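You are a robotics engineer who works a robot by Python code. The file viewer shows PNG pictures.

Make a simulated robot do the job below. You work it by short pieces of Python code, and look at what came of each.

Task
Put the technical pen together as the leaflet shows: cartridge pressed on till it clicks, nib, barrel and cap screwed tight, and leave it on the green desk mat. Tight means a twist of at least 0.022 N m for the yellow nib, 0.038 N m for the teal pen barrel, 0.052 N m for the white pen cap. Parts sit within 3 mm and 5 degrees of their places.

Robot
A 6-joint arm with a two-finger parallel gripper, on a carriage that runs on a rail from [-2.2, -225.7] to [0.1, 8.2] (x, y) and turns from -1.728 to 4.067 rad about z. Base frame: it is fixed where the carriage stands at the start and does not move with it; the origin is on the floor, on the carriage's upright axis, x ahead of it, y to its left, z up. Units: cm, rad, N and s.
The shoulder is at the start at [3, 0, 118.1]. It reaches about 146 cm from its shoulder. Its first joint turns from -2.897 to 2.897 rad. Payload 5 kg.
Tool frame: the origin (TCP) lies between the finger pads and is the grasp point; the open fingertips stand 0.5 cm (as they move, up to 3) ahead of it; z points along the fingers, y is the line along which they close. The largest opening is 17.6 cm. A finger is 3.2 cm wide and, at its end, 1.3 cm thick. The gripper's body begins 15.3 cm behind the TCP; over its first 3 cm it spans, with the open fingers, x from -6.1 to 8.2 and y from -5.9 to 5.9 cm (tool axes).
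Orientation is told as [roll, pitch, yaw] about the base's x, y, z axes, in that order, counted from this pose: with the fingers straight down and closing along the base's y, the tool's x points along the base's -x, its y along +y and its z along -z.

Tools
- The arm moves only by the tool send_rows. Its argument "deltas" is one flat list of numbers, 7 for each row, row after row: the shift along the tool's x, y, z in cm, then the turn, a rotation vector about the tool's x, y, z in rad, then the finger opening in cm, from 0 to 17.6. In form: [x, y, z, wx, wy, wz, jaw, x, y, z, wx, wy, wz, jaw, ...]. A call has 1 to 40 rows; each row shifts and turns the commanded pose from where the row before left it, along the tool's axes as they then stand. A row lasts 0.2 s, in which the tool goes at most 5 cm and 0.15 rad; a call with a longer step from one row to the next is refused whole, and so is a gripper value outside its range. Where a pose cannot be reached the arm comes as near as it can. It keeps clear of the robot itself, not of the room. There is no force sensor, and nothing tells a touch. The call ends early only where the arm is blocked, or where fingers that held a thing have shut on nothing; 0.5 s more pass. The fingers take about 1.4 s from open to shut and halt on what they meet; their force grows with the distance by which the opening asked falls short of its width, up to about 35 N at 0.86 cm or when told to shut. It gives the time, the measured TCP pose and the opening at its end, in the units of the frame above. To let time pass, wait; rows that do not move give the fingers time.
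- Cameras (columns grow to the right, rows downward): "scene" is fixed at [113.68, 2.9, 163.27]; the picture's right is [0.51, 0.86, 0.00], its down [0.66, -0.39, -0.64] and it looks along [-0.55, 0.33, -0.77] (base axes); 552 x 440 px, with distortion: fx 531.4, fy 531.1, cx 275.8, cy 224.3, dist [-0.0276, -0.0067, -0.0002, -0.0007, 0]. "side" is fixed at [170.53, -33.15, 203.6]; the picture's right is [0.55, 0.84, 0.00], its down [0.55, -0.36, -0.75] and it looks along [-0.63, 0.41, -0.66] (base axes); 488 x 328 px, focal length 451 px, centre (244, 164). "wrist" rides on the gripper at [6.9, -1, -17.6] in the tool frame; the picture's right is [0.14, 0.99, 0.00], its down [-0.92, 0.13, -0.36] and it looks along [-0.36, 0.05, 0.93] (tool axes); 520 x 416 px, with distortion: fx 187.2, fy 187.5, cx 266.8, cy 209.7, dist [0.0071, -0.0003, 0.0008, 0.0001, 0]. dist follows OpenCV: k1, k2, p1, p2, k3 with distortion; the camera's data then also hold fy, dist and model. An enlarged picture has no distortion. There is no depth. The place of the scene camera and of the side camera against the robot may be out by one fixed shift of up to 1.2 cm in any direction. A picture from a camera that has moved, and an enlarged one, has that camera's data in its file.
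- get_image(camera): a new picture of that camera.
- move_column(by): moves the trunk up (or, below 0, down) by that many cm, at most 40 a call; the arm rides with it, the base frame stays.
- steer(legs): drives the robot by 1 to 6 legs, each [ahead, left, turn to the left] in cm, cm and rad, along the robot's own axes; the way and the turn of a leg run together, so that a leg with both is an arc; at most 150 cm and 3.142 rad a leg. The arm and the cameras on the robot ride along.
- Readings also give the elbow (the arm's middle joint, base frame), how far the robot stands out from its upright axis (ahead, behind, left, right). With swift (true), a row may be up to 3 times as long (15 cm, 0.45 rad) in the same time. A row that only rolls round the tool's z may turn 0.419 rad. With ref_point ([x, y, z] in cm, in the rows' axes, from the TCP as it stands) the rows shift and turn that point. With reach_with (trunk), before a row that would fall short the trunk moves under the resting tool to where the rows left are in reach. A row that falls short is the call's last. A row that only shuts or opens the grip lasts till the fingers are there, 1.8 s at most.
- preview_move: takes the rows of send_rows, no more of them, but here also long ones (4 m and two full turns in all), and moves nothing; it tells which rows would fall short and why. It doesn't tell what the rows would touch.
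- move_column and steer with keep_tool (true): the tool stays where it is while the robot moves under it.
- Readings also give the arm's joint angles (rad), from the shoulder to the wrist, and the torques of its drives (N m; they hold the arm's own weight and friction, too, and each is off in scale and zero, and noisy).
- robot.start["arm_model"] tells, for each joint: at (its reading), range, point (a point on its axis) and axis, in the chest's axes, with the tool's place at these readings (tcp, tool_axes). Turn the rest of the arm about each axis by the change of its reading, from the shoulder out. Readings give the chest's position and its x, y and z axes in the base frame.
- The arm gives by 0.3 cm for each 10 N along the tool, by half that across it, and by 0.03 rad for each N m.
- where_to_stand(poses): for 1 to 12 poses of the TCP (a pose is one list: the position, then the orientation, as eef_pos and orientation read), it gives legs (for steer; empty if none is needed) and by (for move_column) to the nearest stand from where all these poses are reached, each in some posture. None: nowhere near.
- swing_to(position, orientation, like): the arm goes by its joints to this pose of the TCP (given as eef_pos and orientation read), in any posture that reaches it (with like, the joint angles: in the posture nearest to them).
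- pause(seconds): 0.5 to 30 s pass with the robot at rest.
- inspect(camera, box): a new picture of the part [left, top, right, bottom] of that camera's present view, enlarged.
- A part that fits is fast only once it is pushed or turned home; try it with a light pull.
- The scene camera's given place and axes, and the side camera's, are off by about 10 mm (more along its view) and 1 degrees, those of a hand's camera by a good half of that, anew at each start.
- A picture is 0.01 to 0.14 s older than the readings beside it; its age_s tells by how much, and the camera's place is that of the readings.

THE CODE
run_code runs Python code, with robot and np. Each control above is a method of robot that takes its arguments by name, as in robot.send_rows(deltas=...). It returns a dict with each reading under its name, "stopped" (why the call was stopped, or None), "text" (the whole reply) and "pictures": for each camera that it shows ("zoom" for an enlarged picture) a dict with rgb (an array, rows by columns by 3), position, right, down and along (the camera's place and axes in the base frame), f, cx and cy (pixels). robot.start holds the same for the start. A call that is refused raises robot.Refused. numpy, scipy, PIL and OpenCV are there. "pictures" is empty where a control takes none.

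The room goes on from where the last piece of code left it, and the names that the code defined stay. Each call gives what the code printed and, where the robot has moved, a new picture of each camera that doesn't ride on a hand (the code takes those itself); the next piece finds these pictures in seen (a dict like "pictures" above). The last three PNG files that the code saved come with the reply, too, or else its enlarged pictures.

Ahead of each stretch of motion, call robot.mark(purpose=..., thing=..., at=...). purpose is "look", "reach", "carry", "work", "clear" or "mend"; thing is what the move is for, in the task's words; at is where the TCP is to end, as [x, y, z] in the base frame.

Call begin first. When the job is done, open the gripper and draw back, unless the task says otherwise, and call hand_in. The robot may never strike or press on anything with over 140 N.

Request:
begin()

```text
The code runs in /workdir/runs/start0.
time_s: 0.0
eef_pos: [75.47, -5.37, 103.48]
orientation: [0.001, -0.001, 0.001]
grip_width: 17.58
joint angles: [0.075, 0.576, 0.0, 1.873, 0.0, 0.693, -0.075]
joint torques: [1.3, -53.66, -1.4, -14.17, -0.07, -0.16, 0.07]
elbow: [42.22, -2.9, 170.27]
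trunk travel left (down, up): [-14.8, 20.2]
robot x, y, heading: [0.23, -0.31, -0.005]
stands out: [81.6, 24.7, 37.8, 248.9]
chest position: [0.05, -0.05, 118.16]
chest axes: [[1.0, 0.0, 0.0], [0.0, 1.0, 0.0], [0.0, 0.0, 1.0]]
at 0 s; pictures: scene, side
```

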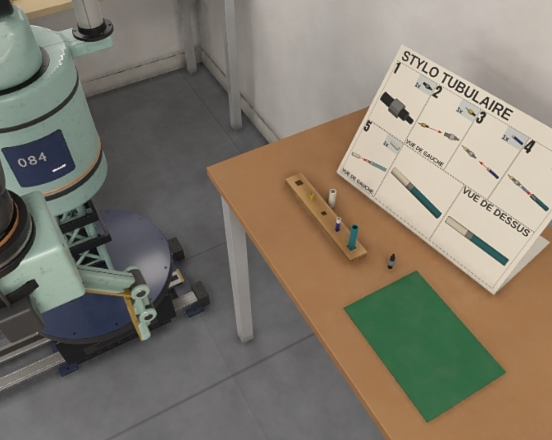

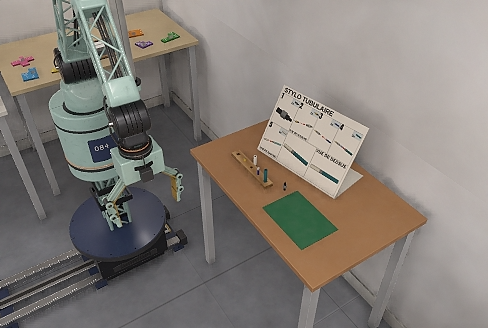

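```python
from PIL import Image
import json
print({k:(v if k not in('pictures',) else None) for k,v in robot.start.items()})
def zoom(cam,box,name):
    r=robot.inspect(camera=cam,box=box)
    p=r['pictures']['zoom']
    Image.fromarray(p['rgb']).save(name+'.png')
    print(name,p['rgb'].shape,{k:v for k,v in p.items() if k!='rgb'})
    return p
z1=zoom('scene',[330,35,552,300],'leaflet')
z2=zoom('scene',[275,160,415,280],'parts')
z3=zoom('side',[220,140,300,200],'parts_side')
```

```text
{'stopped': None, 'text': 'time_s: 0.0\neef_pos: [75.47, -5.37, 103.48]\norientation: [0.001, -0.001, 0.001]\ngrip_width: 17.58\njoint angles: [0.075, 0.576, 0.0, 1.873, 0.0, 0.693, -0.075]\njoint torques: [1.3, -53.66, -1.4, -14.17, -0.07, -0.16, 0.07]\nelbow: [42.22, -2.9, 170.27]\ntrunk travel left (down, up): [-14.8, 20.2]\nrobot x, y, heading: [0.23, -0.31, -0.005]\nstands out: [81.6, 24.7, 37.8, 248.9]\nchest position: [0.05, -0.05, 118.16]\nchest axes: [[1.0, 0.0, 0.0], [0.0, 1.0, 0.0], [0.0, 0.0, 1.0]]', 'time_s': 0.0, 'eef_pos': [75.47, -5.37, 103.48], 'orientation': [0.001, -0.001, 0.001], 'grip_width': 17.58, 'joint angles': [0.075, 0.576, 0.0, 1.873, 0.0, 0.693, -0.075], 'joint torques': [1.3, -53.66, -1.4, -14.17, -0.07, -0.16, 0.07], 'elbow': [42.22, -2.9, 170.27], 'trunk travel left (down, up)': [-14.8, 20.2], 'robot x, y, heading': [0.23, -0.31, -0.005], 'stands out': [81.6, 24.7, 37.8, 248.9], 'chest position': [0.05, -0.05, 118.16], 'chest axes': [[1.0, 0.0, 0.0], [0.0, 1.0, 0.0], [0.0, 0.0, 1.0]], 'pictures': None, 'arm_model': {'at': [0.07453, 0.57578, 0.0, 1.87256, 0.0, 0.69342, -0.07453], 'range': [[-2.86234, 2.86234], [-1.46608, 2.05949], [0.0, 0.0], [0.03491, 2.56563], [-2.86234, 2.86234], [-2.00713, 2.00713], [-3.00197, 3.00197]], 'point': [[3.0, 0.0, -17.8], [3.0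, 0.0, 0.0], [13.58, -0.79, 16.35], [42.03, -2.91, 52.04], [55.08, -3.89, 43.34], [75.47, -5.41, 18.73], [75.47, -5.41, 11.73]], 'axis': [[0.0, 0.0, -1.0], [0.0744, 0.9972, 0.0], [0.0, 0.0, 0.0], [0.0744, 0.9972, 0.0], [0.6373, -0.0475, -0.7691], [0.0744, 0.9972, 0.0], [0.0, 0.0, -1.0]], 'slides': [False, False, False, False, False, False, False], 'tcp': [75.46, -5.41, -14.57], 'tool_axes': [[-1.0, -0.0001, 0.0], [-0.0001, 1.0, 0.0], [0.0, 0.0, -1.0]]}}
leaflet (443, 552, 3) {'position': array([113.68,   2.9 , 163.27]), 'right': array([0.508 , 0.8613, 0.    ]), 'down': array([ 0.6615, -0.3901, -0.6405]), 'along': array([-0.5517,  0.3254, -0.7679]), 'f': 877.1, 'cx': 81.8, 'cy': 316.5, 'age_s': 0.04}
parts (443, 552, 3) {'position': array([113.68,   2.9 , 163.27]), 'right': array([0.508 , 0.8613, 0.    ]), 'down': array([ 0.6615, -0.3901, -0.6405]), 'along': array([-0.5517,  0.3254, -0.7679]), 'f': 1955.0, 'cx': 20.7, 'cy': 237.1, 'age_s': 0.04}
parts_side (328, 488, 3) {'position': array([170.53, -33.15, 203.6 ]), 'right': array([0.5467, 0.8373, 0.    ]), 'down': array([ 0.5501, -0.3591, -0.754 ]), 'along': array([-0.6313,  0.4122, -0.6569]), 'f': 2463.2, 'cx': 156.5, 'cy': 131.2, 'age_s': 0.052}
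at 0 s; pictures: leaflet.png, parts.png, parts_side.png
```

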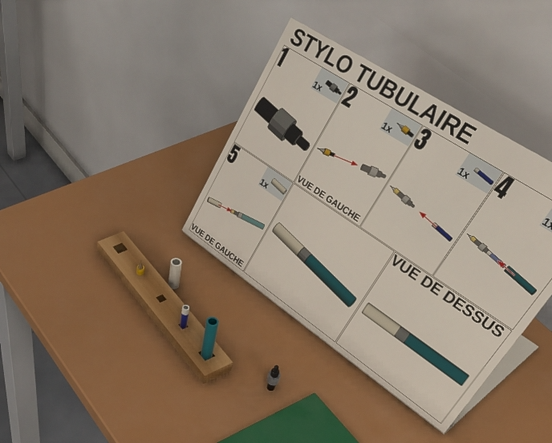

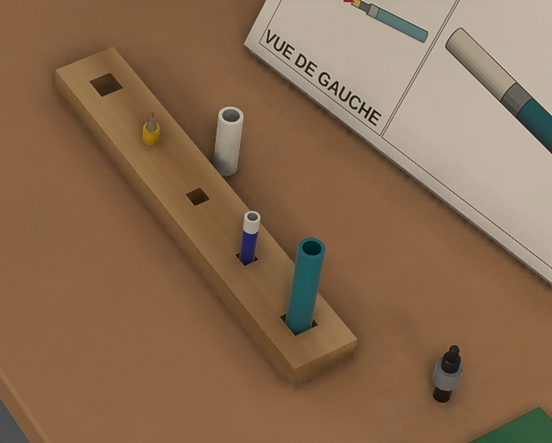

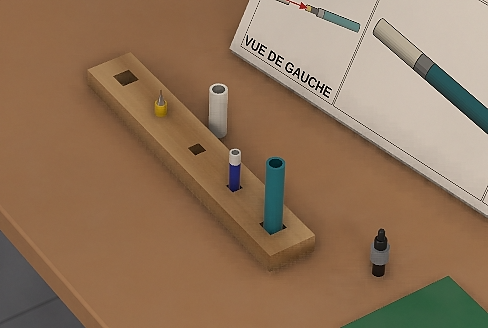

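```python
z=zoom('scene',[370,55,465,135],'l1')
z=zoom('scene',[405,95,505,185],'l2')
z=zoom('scene',[455,120,552,220],'l3')
```

```text
l1 (443, 552, 3) {'position': array([113.68,   2.9 , 163.27]), 'right': array([0.508 , 0.8613, 0.    ]), 'down': array([ 0.6615, -0.3901, -0.6405]), 'along': array([-0.5517,  0.3254, -0.7679]), 'f': 2903.6, 'cx': -502.9, 'cy': 931.8, 'age_s': 0.04}
l2 (443, 552, 3) {'position': array([113.68,   2.9 , 163.27]), 'right': array([0.508 , 0.8613, 0.    ]), 'down': array([ 0.6615, -0.3901, -0.6405]), 'along': array([-0.5517,  0.3254, -0.7679]), 'f': 2588.9, 'cx': -602.4, 'cy': 634.8, 'age_s': 0.04}
l3 (443, 552, 3) {'position': array([113.68,   2.9 , 163.27]), 'right': array([0.508 , 0.8613, 0.    ]), 'down': array([ 0.6615, -0.3901, -0.6405]), 'along': array([-0.5517,  0.3254, -0.7679]), 'f': 2328.1, 'cx': -695.9, 'cy': 461.6, 'age_s': 0.04}
at 0 s; pictures: l1.png, l2.png, l3.png
```

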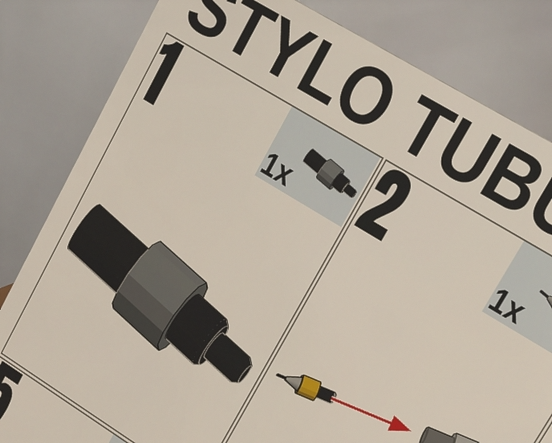

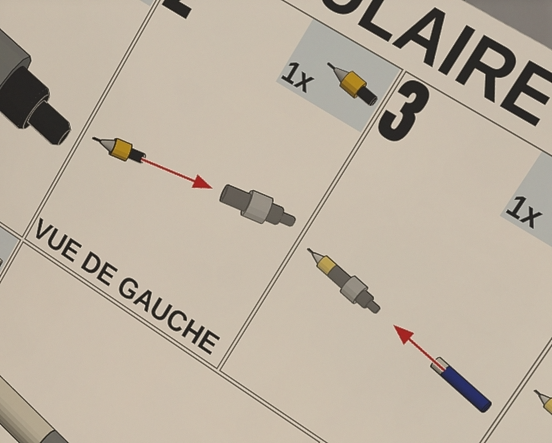

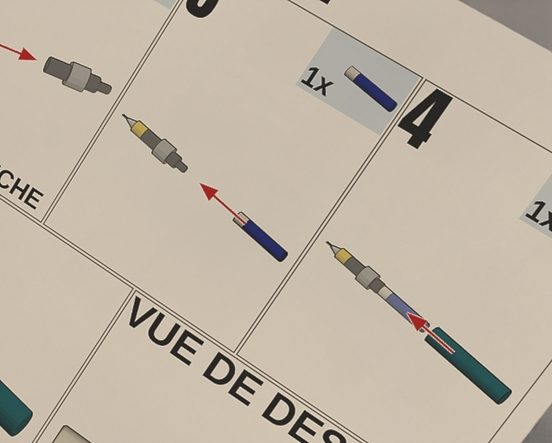

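```python
z=zoom('scene',[335,120,430,200],'l4')
z=zoom('scene',[380,155,460,230],'l5')
z=zoom('scene',[430,190,530,280],'l6')
```

```text
l4 (443, 552, 3) {'position': array([113.68,   2.9 , 163.27]), 'right': array([0.508 , 0.8613, 0.    ]), 'down': array([ 0.6615, -0.3901, -0.6405]), 'along': array([-0.5517,  0.3254, -0.7679]), 'f': 2927.5, 'cx': -313.6, 'cy': 576.9, 'age_s': 0.04}
l5 (443, 552, 3) {'position': array([113.68,   2.9 , 163.27]), 'right': array([0.508 , 0.8613, 0.    ]), 'down': array([ 0.6615, -0.3901, -0.6405]), 'along': array([-0.5517,  0.3254, -0.7679]), 'f': 3123.8, 'cx': -574.6, 'cy': 409.2, 'age_s': 0.04}
l6 (443, 552, 3) {'position': array([113.68,   2.9 , 163.27]), 'right': array([0.508 , 0.8613, 0.    ]), 'down': array([ 0.6615, -0.3901, -0.6405]), 'along': array([-0.5517,  0.3254, -0.7679]), 'f': 2593.6, 'cx': -726.8, 'cy': 168.4, 'age_s': 0.04}
at 0 s; pictures: l4.png, l5.png, l6.png
```

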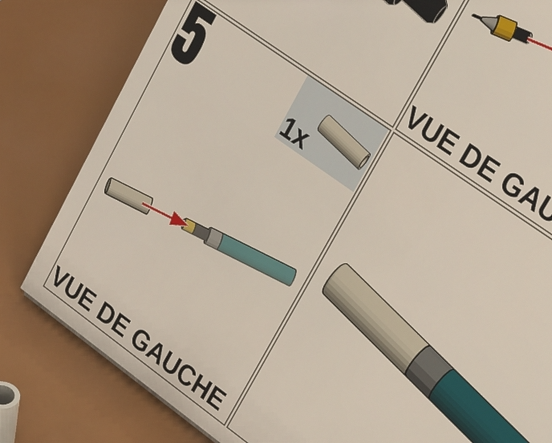

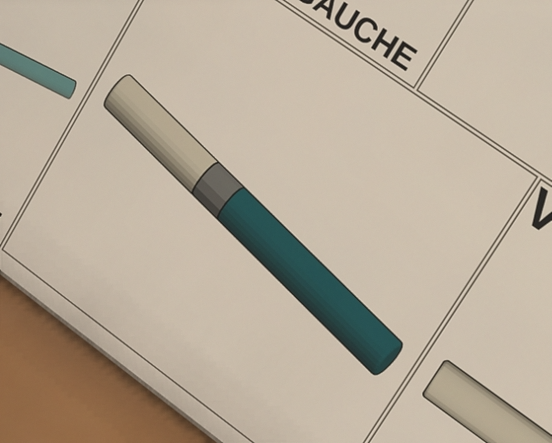

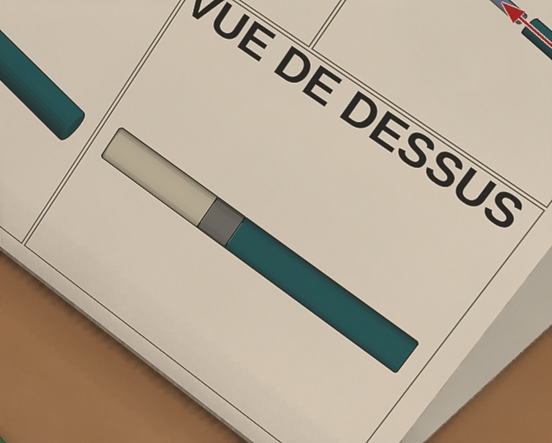

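```python
za=zoom('scene',[280,165,360,230],'p1')
zb=zoom('scene',[325,210,405,275],'p2')
zc=zoom('side',[245,155,295,195],'p3')
```

```text
p1 (443, 552, 3) {'position': array([113.68,   2.9 , 163.27]), 'right': array([0.508 , 0.8613, 0.    ]), 'down': array([ 0.6615, -0.3901, -0.6405]), 'along': array([-0.5517,  0.3254, -0.7679]), 'f': 3616.6, 'cx': -25.3, 'cy': 403.9, 'age_s': 0.04}
p2 (443, 552, 3) {'position': array([113.68,   2.9 , 163.27]), 'right': array([0.508 , 0.8613, 0.    ]), 'down': array([ 0.6615, -0.3901, -0.6405]), 'along': array([-0.5517,  0.3254, -0.7679]), 'f': 3611.9, 'cx': -331.3, 'cy': 97.2, 'age_s': 0.04}
p3 (328, 488, 3) {'position': array([170.53, -33.15, 203.6 ]), 'right': array([0.5467, 0.8373, 0.    ]), 'down': array([ 0.5501, -0.3591, -0.754 ]), 'along': array([-0.6313,  0.4122, -0.6569]), 'f': 3694.8, 'cx': 30.8, 'cy': 73.8, 'age_s': 0.052}
at 0 s; pictures: p1.png, p2.png, p3.png
```

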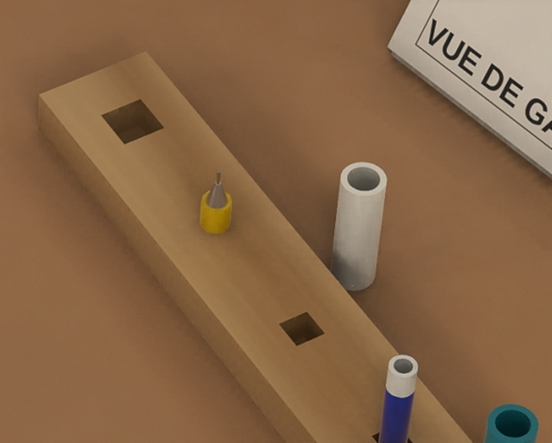

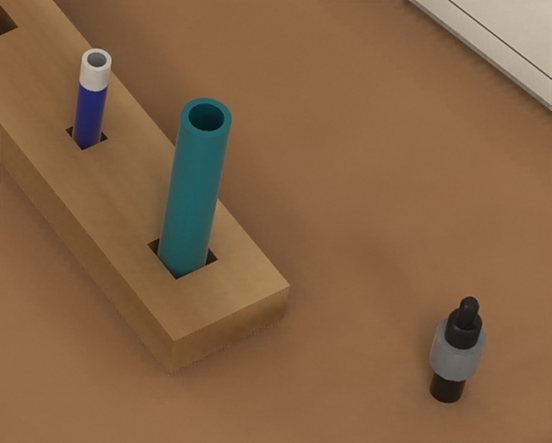

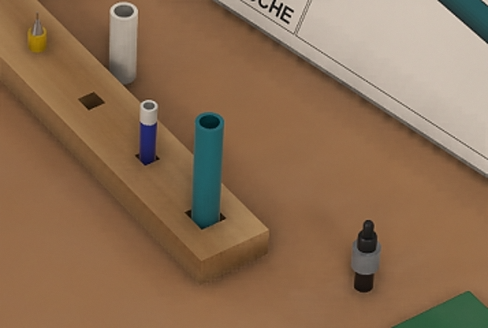

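```python
r=robot.get_image(camera='wrist'); w0=r['pictures']['wrist']
print({k:v for k,v in w0.items() if k!='rgb'})
Image.fromarray(w0['rgb']).resize((1040,832),Image.LANCZOS).save('w0.png')
s0=robot.get_image(camera='scene')['pictures']['scene']; d0=robot.get_image(camera='side')['pictures']['side']
print({k:v for k,v in s0.items() if k!='rgb'});print({k:v for k,v in d0.items() if k!='rgb'})
Image.fromarray(s0['rgb']).resize((1104,880),Image.LANCZOS).save('s0.png')
zg=zoom('side',[80,110,210,240],'grip_side')
```

```text
{'position': array([ 68.65,  -6.32, 121.22]), 'right': array([-1.380e-01,  9.904e-01, -3.000e-04]), 'down': array([0.923 , 0.1287, 0.3626]), 'along': array([ 0.3592,  0.0498, -0.9319]), 'f': 187.2, 'cx': 266.8, 'cy': 209.7, 'fy': 187.5, 'dist': array([ 0.0071, -0.0003,  0.0008,  0.0001,  0.    ]), 'model': 'radial', 'age_s': 0.048}
{'position': array([113.68,   2.9 , 163.27]), 'right': array([0.508 , 0.8613, 0.    ]), 'down': array([ 0.6615, -0.3901, -0.6405]), 'along': array([-0.5517,  0.3254, -0.7679]), 'f': 531.4, 'cx': 275.8, 'cy': 224.3, 'fy': 531.1, 'dist': array([-0.0276, -0.0067, -0.0002, -0.0007,  0.    ]), 'model': 'radial', 'age_s': 0.04}
{'position': array([170.53, -33.15, 203.6 ]), 'right': array([0.5467, 0.8373, 0.    ]), 'down': array([ 0.5501, -0.3591, -0.754 ]), 'along': array([-0.6313,  0.4122, -0.6569]), 'f': 450.6, 'cx': 244.0, 'cy': 164.0, 'age_s': 0.052}
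grip_side (328, 488, 3) {'position': array([170.53, -33.15, 203.6 ]), 'right': array([0.5467, 0.8373, 0.    ]), 'down': array([ 0.5501, -0.3591, -0.754 ]), 'along': array([-0.6313,  0.4122, -0.6569]), 'f': 1136.9, 'cx': 493.8, 'cy': 136.2, 'age_s': 0.052}
at 0 s; pictures: w0.png, s0.png, grip_side.png
```

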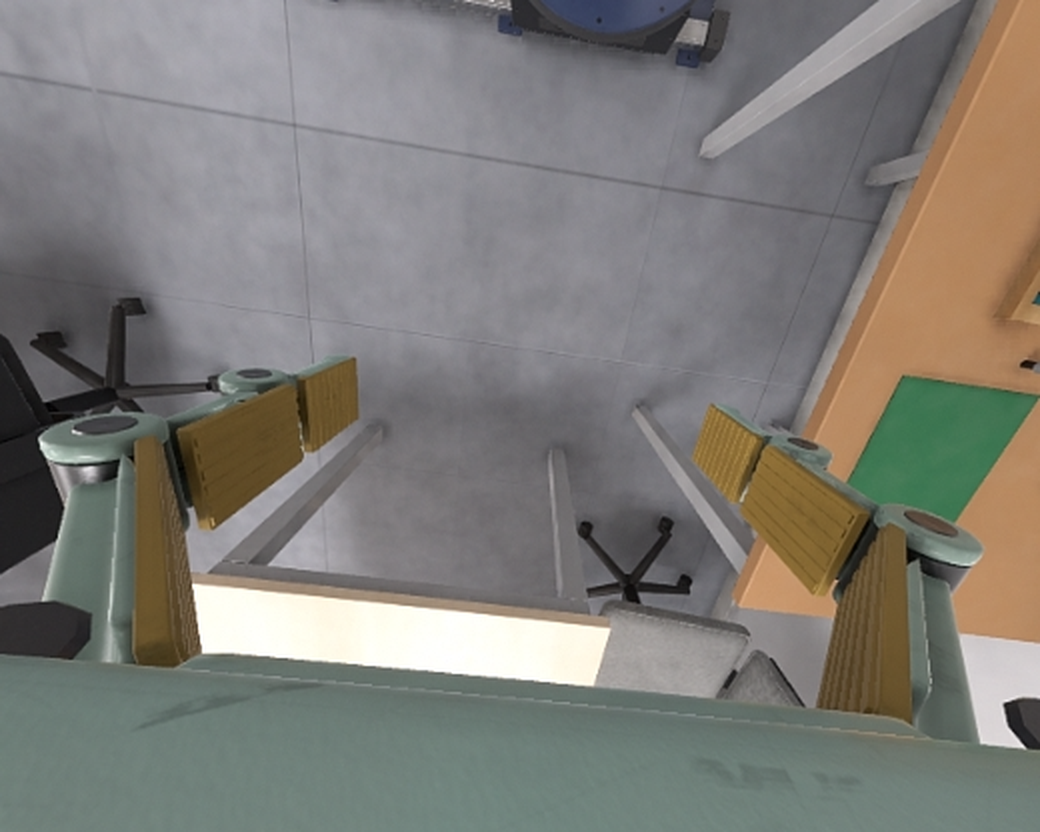

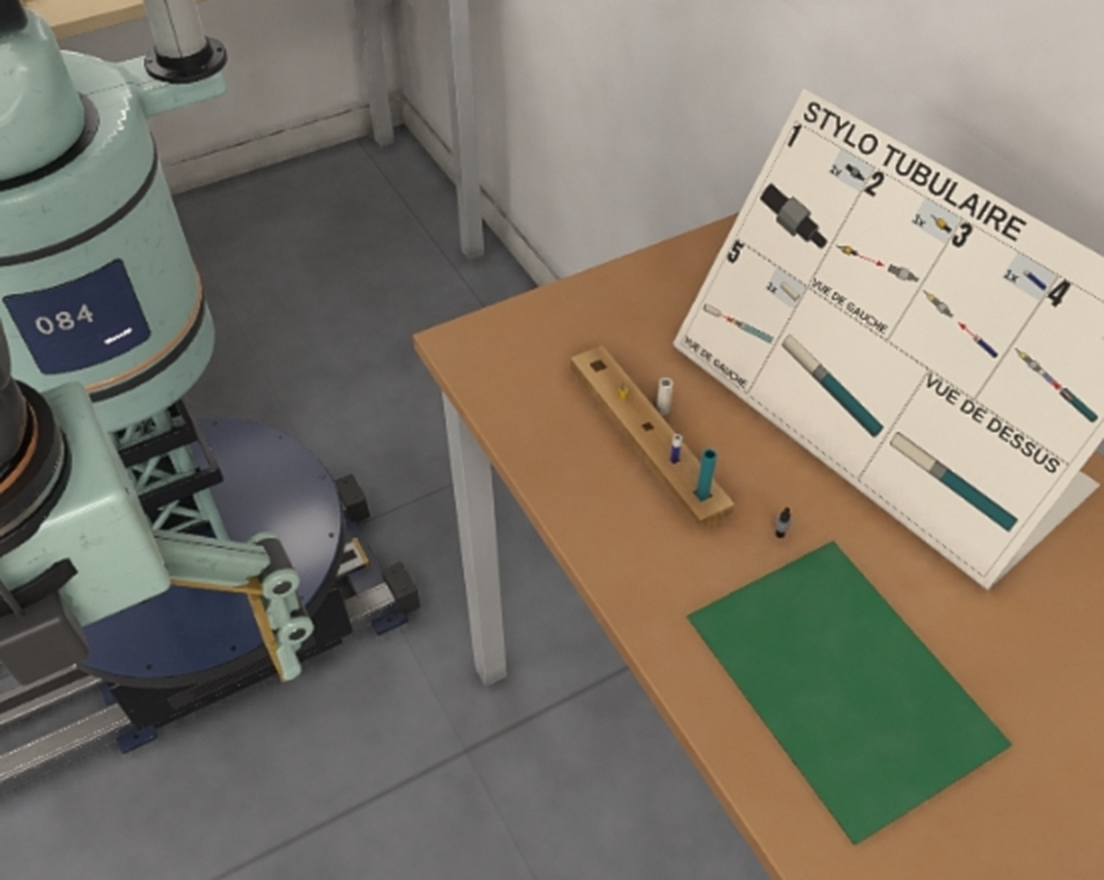

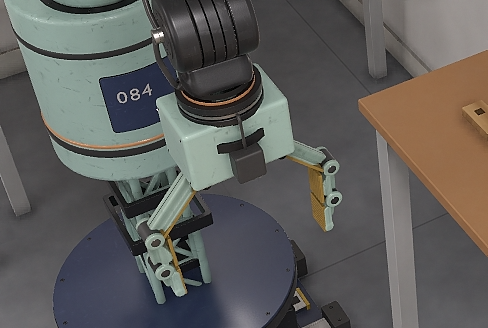

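```python
import cv2
from scipy.spatial.transform import Rotation as Rot
from scipy.optimize import least_squares
def ray(p,u,v):
    fx=p['f'];fy=p.get('fy',fx)
    if p.get('dist') is not None:
        K=np.array([[fx,0,p['cx']],[0,fy,p['cy']],[0,0,1]])
        x,y=cv2.undistortPoints(np.array([[[u,v]]],float),K,np.array(p['dist']))[0,0]
    else: x,y=(u-p['cx'])/fx,(v-p['cy'])/fy
    d=x*np.array(p['right'])+y*np.array(p['down'])+np.array(p['along'])
    return np.array(p['position'],float),d/np.linalg.norm(d)
def proj(p,X):
    X=np.atleast_2d(X)-p['position']
    c=np.stack([X@p['right'],X@p['down'],X@p['along']],1)
    fx=p['f'];fy=p.get('fy',fx)
    K=np.array([[fx,0,p['cx']],[0,fy,p['cy']],[0,0,1]])
    d=np.array(p['dist']) if p.get('dist') is not None else np.zeros(5)
    return cv2.projectPoints(c,np.zeros(3),np.zeros(3),K,d)[0][:,0]
def tri(rs):
    A=np.zeros((3,3));b=np.zeros(3)
    for o,d in rs:
        M=np.eye(3)-np.outer(d,d);A+=M;b+=M@o
    X=np.linalg.solve(A,b)
    return X,[round(float(np.linalg.norm(np.cross(X-o,d))),2) for o,d in rs]
def onz(p,u,v,z):
    o,d=ray(p,u,v);return o+d*(z-o[2])/d[2]
np.set_printoptions(precision=3,suppress=True)
print(tri([ray(s0,344,308.5),ray(d0,262.5,207),ray(w0,451.5,188)]))
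print(tri([ray(s0,417,271),ray(d0,297.5,191),ray(w0,519.5,197.5)]))
print(tri([ray(s0,390.5,267),ray(w0,511.5,182.5),ray(zc,363,286)]))
zw=zoom('wrist',[420,110,520,230],'zw')
zs=zoom('side',[180,70,440,300],'zs')
```

```text
(array([74.397, 39.553, 76.547]), [1.4, 1.18, 0.42])
(array([74.601, 56.8  , 76.532]), [1.65, 1.36, 0.71])
(array([71.282, 52.776, 76.547]), [1.59, 0.55, 1.36])
zw (417, 520, 3) {'position': array([ 68.65,  -6.32, 121.22]), 'right': array([-0.138,  0.99 , -0.   ]), 'down': array([0.923, 0.129, 0.363]), 'along': array([ 0.359,  0.05 , -0.932]), 'f': 655.1, 'cx': -409.9, 'cy': 346.9, 'age_s': 0.048}
zs (328, 488, 3) {'position': array([170.53, -33.15, 203.6 ]), 'right': array([0.547, 0.837, 0.   ]), 'down': array([ 0.55 , -0.359, -0.754]), 'along': array([-0.631,  0.412, -0.657]), 'f': 642.6, 'cx': 149.9, 'cy': 134.1, 'age_s': 0.052}
at 0 s; pictures: zw.png, zs.png
```

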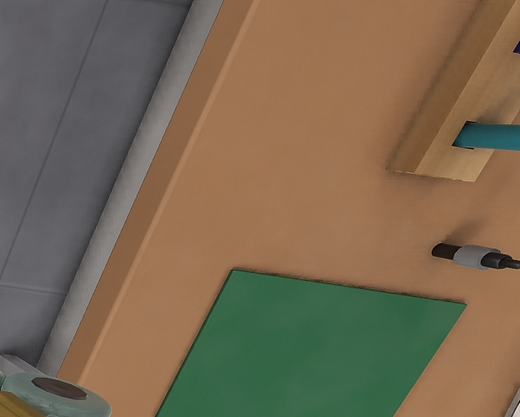

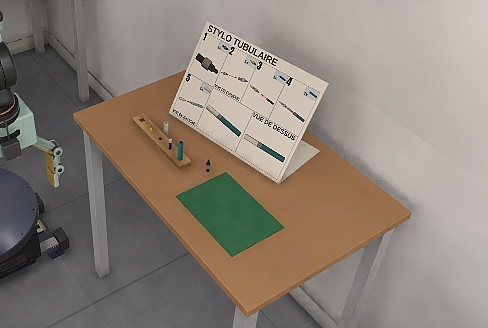

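```python
T=76.0
for n,(u,v) in dict(tableNL=(207.5,168),tableNear=(388,439),tableLeft=(367,107),leafL=(337,172.5),leafR=(494,294),mat1=(344,308.5),mat2=(417,271),mat3=(505.5,372),mat4=(428,422)).items():
    print(n,onz(s0,u,v,T))
for n,(u,v) in dict(c1=(73,112),c2=(248,311),c3=(411,214),leafL=(168,119),leafR=(279,183),mat1=(176,196),mat2=(226,172)).items():
    print('side',n,onz(zs,u,v,T))
def height(p,base_uv,top_uv,zb):
    B=onz(p,*base_uv,zb);o,d=ray(p,*top_uv)
    X,e=tri([(B,np.array([0,0,1.])),(o,d)])
    return B,X[2]-zb,e
print('grip',height(zb,(446.5,391),(469.5,301),T))
print('rack h',height(zb,(172,374),(174,341),T))
print('cap',height(za,(353,274),(363.5,178),T))
RT=T+1.8
for n,(p,u,v) in dict(r1=(za,38,95),r2=(za,147,52),r3=(zb,174,341),r4=(zb,290,286),h1=(za,132.5,121),h3=(za,301.5,328),h4=(zb,86.5,134),h5=(zb,182.5,252),nib=(za,215.5,222)).items():
    print(n,onz(p,u,v,RT))
for n,(p,c) in dict(h1=(za,[(101,115),(141,99),(164,127),(124,143)]),h3=(za,[(279,324),(307,311),(324,332),(297,345)]),h5=(zb,[(147,244),(177,279),(218,259)]),h4=(zb,[(66,129),(82,150),(107,138)])).items():
    P=np.array([onz(p,*q,RT) for q in c]);print(n,np.linalg.norm(np.diff(P,axis=0),axis=1))
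print('barrel',height(zb,(182.5,255),(206,116),RT))
print('cart',height(zb,(87.5,136),(96.5,60),RT))
print('nib',height(za,(215.5,222),(219,172),RT))
print('leaflet top',tri([ray(s0,402,45),ray(zs,207,21)]))
```

```text
tableNL [28.005 34.821 76.   ]
tableNear [98.879 32.581 76.   ]
tableLeft [28.556 80.951 76.   ]
leafL [44.681 60.152 76.   ]
leafR [87.637 67.374 76.   ]
mat1 [75.407 40.452 76.   ]
mat2 [75.781 58.002 76.   ]
mat3 [100.372  57.388  76.   ]
mat4 [100.083  39.929  76.   ]
side c1 [25.807 32.443 76.   ]
side c2 [112.019  31.969  76.   ]
side c3 [112.604  87.159  76.   ]
side leafL [44.997 55.53  76.   ]
side leafR [84.852 65.655 76.   ]
side mat1 [73.263 38.845 76.   ]
side mat2 [73.359 56.028 76.   ]
grip (array([72.333, 53.894, 76.   ]), np.float64(4.406040008716033), [0.04, 0.04])
rack h (array([67.724, 47.286, 76.   ]), np.float64(1.6209264129766012), [0.06, 0.06])
cap (array([52.486, 53.22 , 76.   ]), np.float64(4.511513576049552), [0.02, 0.02])
r1 [41.858 47.696 77.8  ]
r2 [41.985 51.886 77.8  ]
r3 [67.74 47.11 77.8 ]
r4 [67.847 51.232 77.8  ]
h1 [44.466 49.754 77.8  ]
h3 [54.807 49.508 77.8  ]
h4 [60.02 49.37 77.8 ]
h5 [65.205 49.238 77.8  ]
nib [49.649 49.646 77.8  ]
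h1 [1.531 1.476 1.52 ]
h3 [1.059 0.998 1.027]
h5 [1.518 1.484]
h4 [0.931 0.927]
barrel (array([65.297, 49.172, 77.8  ]), np.float64(6.480985025158262), [0.02, 0.02])
cart (array([60.101, 49.351, 77.8  ]), np.float64(3.569083390047467), [0.03, 0.03])
nib (array([49.649, 49.646, 77.8  ]), np.float64(2.3276571895103046), [0.0, 0.0])
leaflet top (array([ 65.012,  52.219, 122.276]), [0.06, 0.06])
at 0 s; pictures: none, as the robot has not moved
```

```python
fL0=zoom('wrist',[120,165,200,235],'fL')
fR0=zoom('wrist',[330,190,410,260],'fR')
fs0=zoom('scene',[0,180,180,350],'fs')
```

```text
fL (417, 520, 3) {'position': array([ 68.65,  -6.32, 121.22]), 'right': array([-0.138,  0.99 , -0.   ]), 'down': array([0.923, 0.129, 0.363]), 'along': array([ 0.359,  0.05 , -0.932]), 'f': 1119.4, 'cx': 896.6, 'cy': 266.6, 'age_s': 0.048}
fR (417, 520, 3) {'position': array([ 68.65,  -6.32, 121.22]), 'right': array([-0.138,  0.99 , -0.   ]), 'down': array([0.923, 0.129, 0.363]), 'along': array([ 0.359,  0.05 , -0.932]), 'f': 1119.4, 'cx': -355.0, 'cy': 117.6, 'age_s': 0.048}
fs (443, 552, 3) {'position': array([113.68,   2.9 , 163.27]), 'right': array([0.508, 0.861, 0.   ]), 'down': array([ 0.661, -0.39 , -0.64 ]), 'along': array([-0.552,  0.325, -0.768]), 'f': 1371.3, 'cx': 734.8, 'cy': 115.0, 'age_s': 0.04}
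at 0 s; pictures: fL.png, fR.png, fs.png
```

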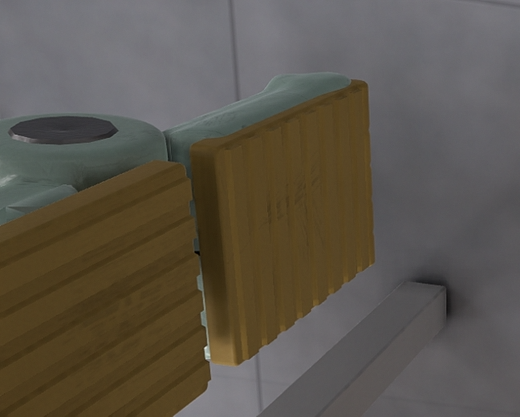

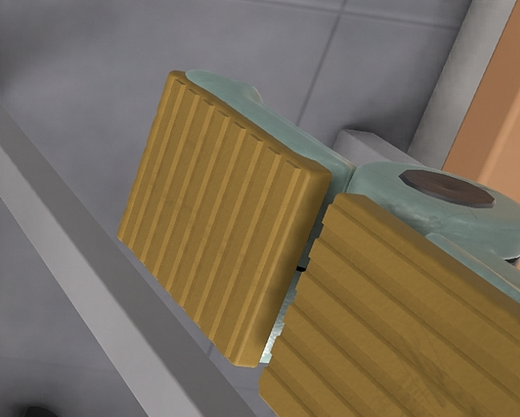

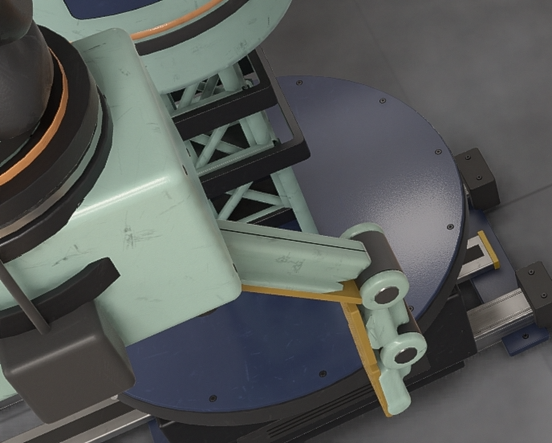

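```python
R0=np.diag([-1.,1,-1])
def o2R(o): return Rot.from_euler('xyz',o).as_matrix()@R0
def R2o(R): return Rot.from_matrix(R@R0.T).as_euler('xyz')
def pose(r): return np.array(r['eef_pos'],float),o2R(r['orientation'])
r=robot.get_image(camera='wrist'); print({k:v for k,v in r.items() if k not in('pictures',)})
P,R=pose(robot.start)
def toolpt(p,u,v,y,P,R):
    o,d=ray(p,u,v);o=R.T@(o-P);d=R.T@d
    return o+d*(y-o[1])/d[1]
for q in [(367,80),(375,265),(240,364),(218,146)]: print('L',toolpt(fL0,*q,-8.79,P,R))
for q in [(168,71),(118,238),(228,365),(308,166)]: print('R',toolpt(fR0,*q,8.79,P,R))
C=np.stack([w0['right'],w0['down'],w0['along']],1)
print(repr(R.T@(w0['position']-P)),(R.T@C).round(4).tolist())
for i in range(3):
    r=robot.get_image(camera='wrist'); print(r.get('eef_pos'),r.get('joint torques'))
```

```text
{'stopped': None, 'text': 'taken', 'taken': ''}
L [ 2.008 -8.79  -0.076]
L [-1.206 -8.79  -0.004]
L [-1.026 -8.79  -4.169]
L [ 2.051 -8.79  -4.257]
R [1.89  8.79  0.453]
R [-1.274  8.79   0.314]
R [-1.246  8.79  -3.766]
R [ 1.995  8.79  -3.838]
array([  6.803,  -0.925, -17.748]) [[0.137, -0.9235, -0.3583], [0.9905, 0.1281, 0.0485], [0.0012, -0.3615, 0.9323]]
None None
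None None
None None
at 0 s; pictures: none, as the robot has not moved
```

```python
AM=robot.start['arm_model']; CH=np.array(robot.start['chest position'])
def fk(q,ch=None):
    ch=CH if ch is None else ch
    Rr=np.eye(3);t=np.zeros(3)
    for i in range(7):
        a=np.array(AM['axis'][i])
        if np.linalg.norm(a)<.5: continue
        Ri=Rot.from_rotvec(a/np.linalg.norm(a)*(q[i]-AM['at'][i])).as_matrix();p=np.array(AM['point'][i])
        t=t+Rr@(p-Ri@p);Rr=Rr@Ri
    return Rr@np.array(AM['tcp'])+t+ch,Rr@np.array(AM['tool_axes']).T
def ik(P,R,q0):
    def f(q):
        p,r=fk(q);return np.r_[p-P,30*Rot.from_matrix(r@R.T).as_rotvec(),q[2]]
    return least_squares(f,np.array(q0,float)).x
def Rz(a): return Rot.from_euler('z',a,degrees=True).as_matrix()
def Ry(a): return Rot.from_euler('y',a,degrees=True).as_matrix()
def Rx(a): return Rot.from_euler('x',a,degrees=True).as_matrix()
def ori(yaw,tilt):  # tilt>0: fingers swing towards the camera side (camera on top)
    return Rz(yaw)@R0@Ry(tilt)
class S: pass
S.P=np.array(robot.start['eef_pos'],float);S.R=R0.copy();S.g=17.6;S.last=robot.start;S.log=[]
def send(poses,show=True):
    "poses: list of (P,R,g)"
    r=None
    for k in range(0,len(poses),40):
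        rows=[];P,R=S.P,S.R
        for (p,rr,g) in poses[k:k+40]:
            rows+=list(R.T@(p-P))+list(Rot.from_matrix(R.T@rr).as_rotvec())+[float(g)];P,R=np.array(p,float),rr
        r=robot.send_rows(deltas=[float(x) for x in rows])
        S.P,S.R,S.g=P,R,g;S.last=r
        S.log.append((S.P.copy(),S.R.copy(),g,{k:v for k,v in r.items() if k!='pictures'}))
        if r['stopped']: print('STOPPED',r['text']);break
    if show: rep()
    return r
def rep():
    r=S.last;p,R=pose(r)
    print('t',r['time_s'],'pos',p,'err',p-S.P,'roterr',Rot.from_matrix(R@S.R.T).as_rotvec(),'grip',r['grip_width'],'\n q',r['joint angles'],'tau',r['joint torques'],'chest',r['chest position'])
def line(P1,R1,g1=None,v=3.,w=0.12,start=None,nmin=1,ref=np.zeros(3)):
    P0,R0_,g0=start if start else (S.P,S.R,S.g)
    g1=g0 if g1 is None else g1;P1=np.array(P1,float)
    rv=Rot.from_matrix(R0_.T@R1).as_rotvec()
    n=int(max(nmin,np.ceil(np.linalg.norm(P1-P0)/v),np.ceil(np.linalg.norm(rv)/w)))
    A=P0+R0_@ref;B=P1+R1@ref;out=[]
    for i in range(1,n+1):
        s=i/n;R=R0_@Rot.from_rotvec(rv*s).as_matrix()
        out.append((A+(B-A)*s-R@ref,R,g1))
    return out
def check(poses):
    q=np.array(S.last['joint angles']);Q=[]
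    for p,R,g in poses:
        q=ik(p,R,q);Q.append(q)
    Q=np.array(Q);print('n',len(poses),'qmin',Q.min(0),'qmax',Q.max(0),'end',Q[-1])
print(ori(-90,65))
a=line([72,30,99],ori(-55,15),4);b=line([71,42,88],ori(-85,42),4,start=a[-1]);c=line([71.5,46,81.5],ori(-85,65),4,start=b[-1])
check(a);check(a+b);check(a+b+c)
d=line([71.5,42,79],ori(-85,-25),4,start=c[-1]);check(a+b+c+d)
e=line([54,48,82],ori(0,-30),4,start=c[-1]);check(a+b+c+e)
```

```text
[[-0.     1.    -0.   ]
 [ 0.423  0.     0.906]
 [ 0.906  0.    -0.423]]
n 12 qmin [-0.301  0.583 -0.     1.787  0.016  0.707  0.029] qmax [0.038 0.69  0.    1.871 0.358 0.786 0.991] end [-0.301  0.69  -0.     1.787  0.358  0.779  0.991]
n 18 qmin [-0.301  0.583 -0.     1.787  0.016  0.701  0.029] qmax [0.038 0.886 0.    1.926 1.388 0.786 0.991] end [-0.277  0.886 -0.     1.926  1.388  0.732  0.497]
n 22 qmin [-0.301  0.583 -0.     1.787  0.016  0.701  0.029] qmax [0.038 1.139 0.    1.926 1.628 1.119 0.991] end [-0.221  1.139 -0.     1.842  1.628  1.119  0.177]
n 36 qmin [-0.695  0.583 -0.     1.528 -0.467  0.392  0.029] qmax [0.038 1.139 0.    1.926 1.628 1.119 2.536] end [-0.695  1.05  -0.     1.528 -0.467  0.88   2.536]
n 40 qmin [-0.951  0.583 -0.     1.787  0.016  0.096 -3.241] qmax [0.038 1.139 0.    2.232 4.179 1.119 0.991] end [-0.951  0.852  0.     2.232  4.179  0.492 -3.241]
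at 0 s; pictures: none, as the robot has not moved
```

```python
V={}
def snap(name,cam,box=None,save=True,up=2):
    if box is None: p=robot.get_image(camera=cam)['pictures'][cam]
    else: p=robot.inspect(camera=cam,box=[float(b) for b in box])['pictures']['zoom']
    p=dict(p);p['cam']=cam;p['P'],p['R']=pose(S.last);p['Pc'],p['Rc']=S.P.copy(),S.R.copy();p['g']=S.last['grip_width'];p['stop']=len(S.log)
    V[name]=p
    if save:
        im=Image.fromarray(p['rgb']);im.resize((im.width*up,im.height*up),Image.BICUBIC).save(name+'.png')
    return p
for n,p,cam in [('w0',w0,'wrist'),('zw',zw,'wrist'),('fL0',fL0,'wrist'),('fR0',fR0,'wrist'),('s0',s0,'scene'),('za',za,'scene'),('zb',zb,'scene'),('fs0',fs0,'scene'),('zc',zc,'side'),('z3',z3,'side'),('zs',zs,'side'),('zg',zg,'side')]:
    p=dict(p);p['cam']=cam;p['P'],p['R']=pose(S.last);p['Pc'],p['Rc']=S.P.copy(),S.R.copy();p['g']=17.58;p['stop']=0;V[n]=p
robot.mark(purpose='reach',thing='grip section',at=[71.4,51,79.5])
send(line([71,36,94],ori(-60,18),4))
snap('w1','wrist')
```

```text
t 3.5 pos [70.91 35.98 94.04] err [-0.09 -0.02  0.04] roterr [-0.007  0.002 -0.001] grip 4.01 
 q [-0.358, 0.759, 0.0, 1.785, 0.473, 0.712, 1.028] tau [1.36, -60.71, -1.5, -14.12, -0.02, 0.39, 0.64] chest [0.04, -0.07, 118.16]
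at 4 s; pictures: scene, side, w1.png
```

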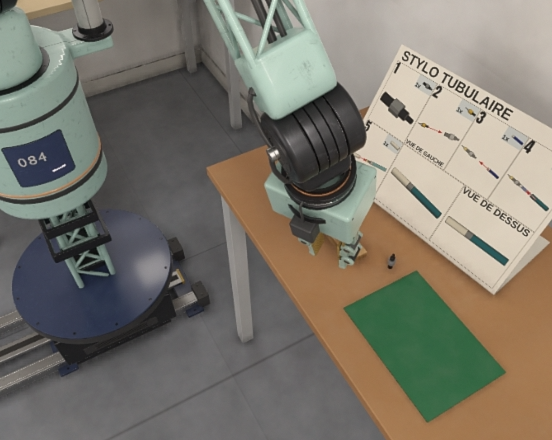

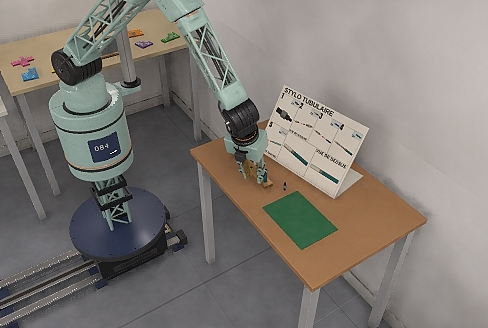

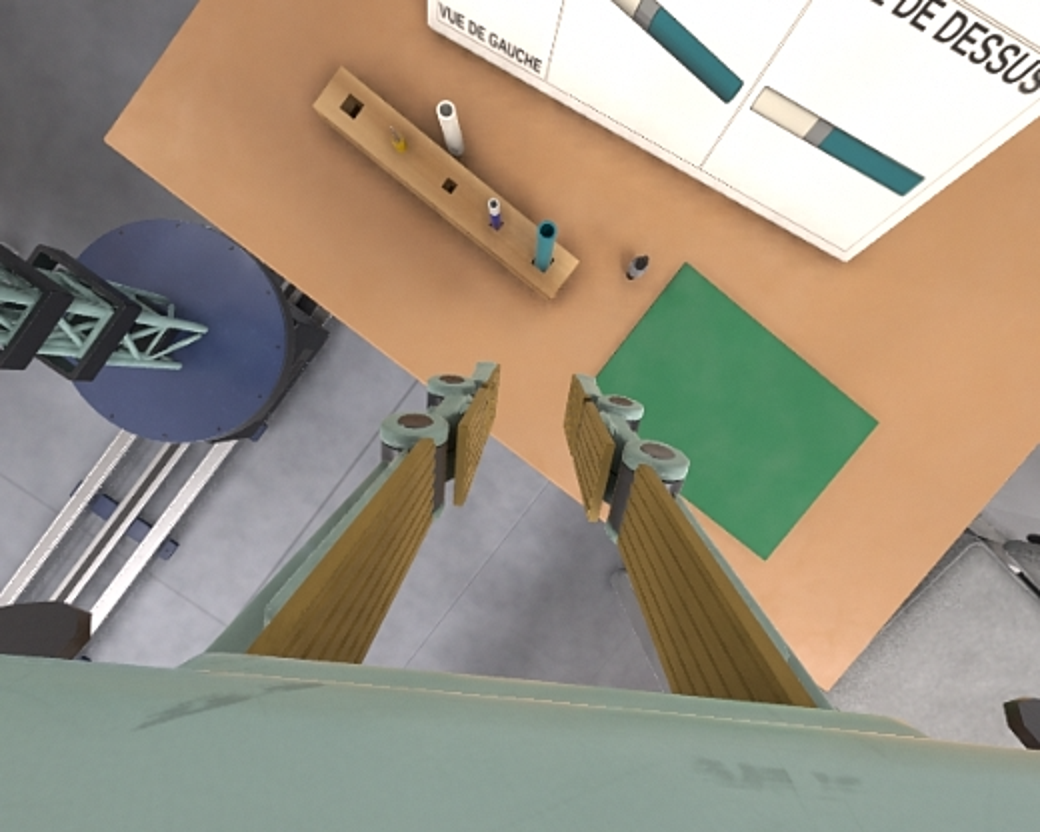

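```python
def wz(name,cu,cv,k=6,**kw):
    w,h=520/k,416/k
    cu=min(max(cu,w/2),520-w/2);cv=min(max(cv,h/2),416-h/2)
    return snap(name,'wrist',[cu-w/2,cv-h/2,cu+w/2,cv+h/2],**kw)
wz('w1a',197,66);wz('w1b',290,122,4.5);wz('w1f',268,210)
wz('w1c',400,205,2.4,save=False);wz('w1d',230,30,6,save=False);wz('w1e',55,70,6,save=False)
snap('s1f','scene',[290,210,382,283],save=False);snap('d1f','side',[215,140,296,195],save=False)
```

```text
at 4 s; pictures: w1a.png, w1b.png, w1f.png
```

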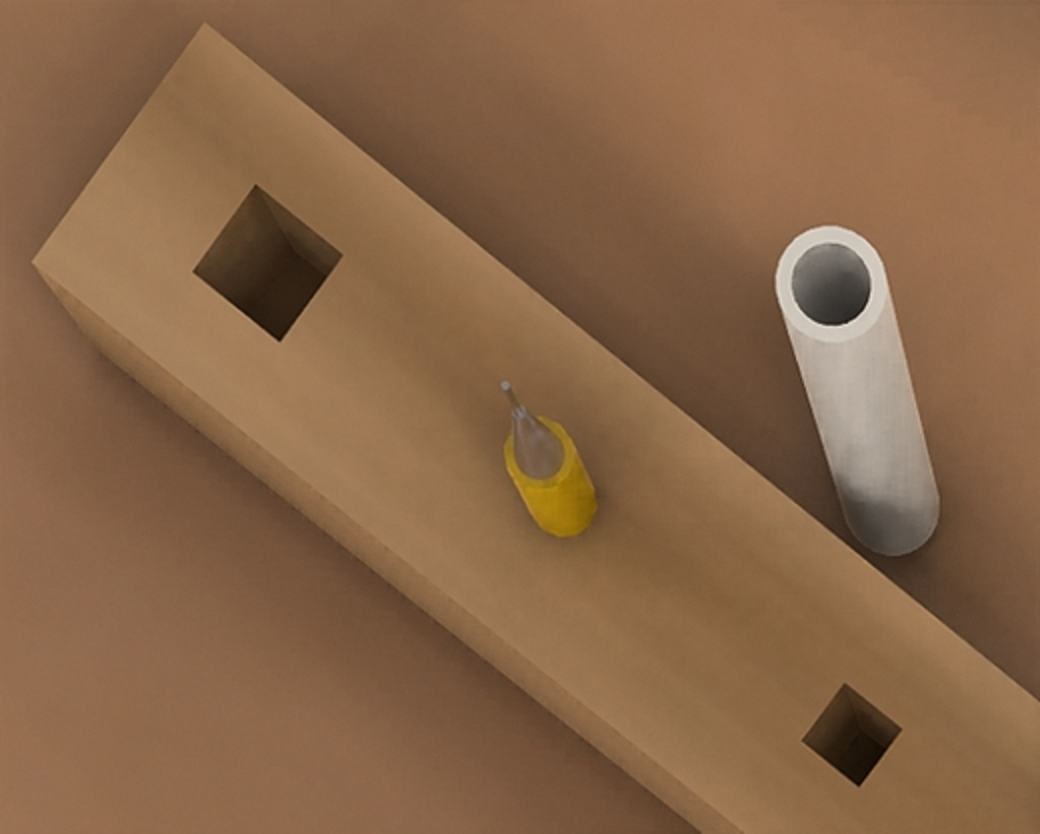

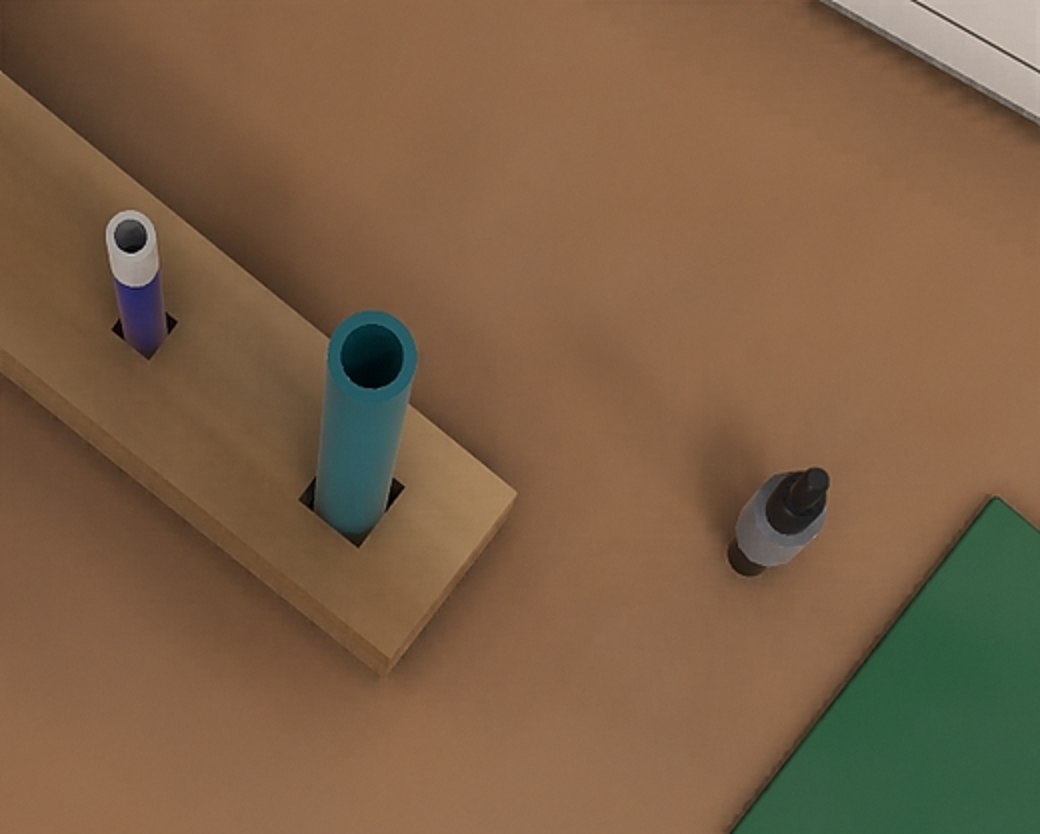

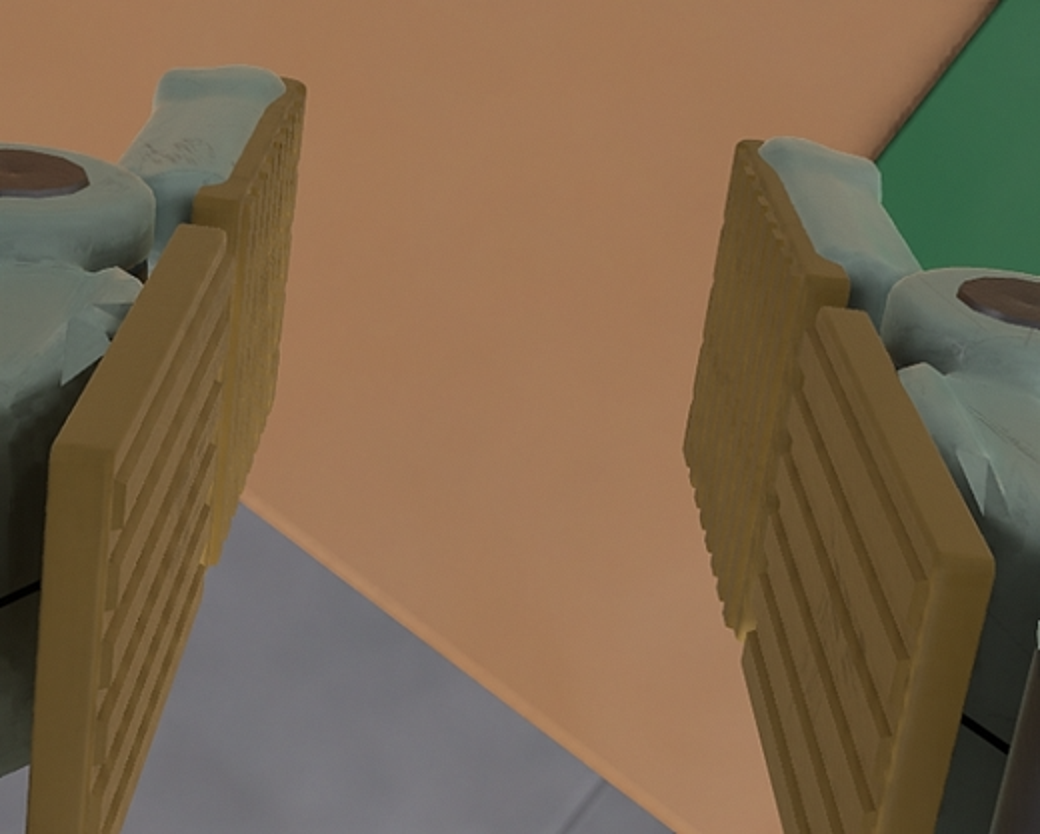

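```python
def show(name,up=2,marks=None,crop=None,out=None,gam=1.0):
    im=V[name]['rgb']
    if gam!=1: im=(255*(im/255.)**gam).astype(np.uint8)
    x0=y0=0
    if crop: x0,y0,x1,y1=crop;im=im[y0:y1,x0:x1]
    im=cv2.resize(im,None,fx=up,fy=up,interpolation=cv2.INTER_CUBIC)
    if marks is not None:
        for u,v in marks:
            if abs(u)<3000 and abs(v)<3000: cv2.circle(im,(int(round(((u-x0)*up-.5)*16)),int(round(((v-y0)*up-.5)*16))),14,(255,0,0),-1,cv2.LINE_AA,4)
    Image.fromarray(im).save((out or name)+'.png')
show('w1c');show('s1f');show('d1f')
```

```text
at 4 s; pictures: w1c.png, s1f.png, d1f.png
```

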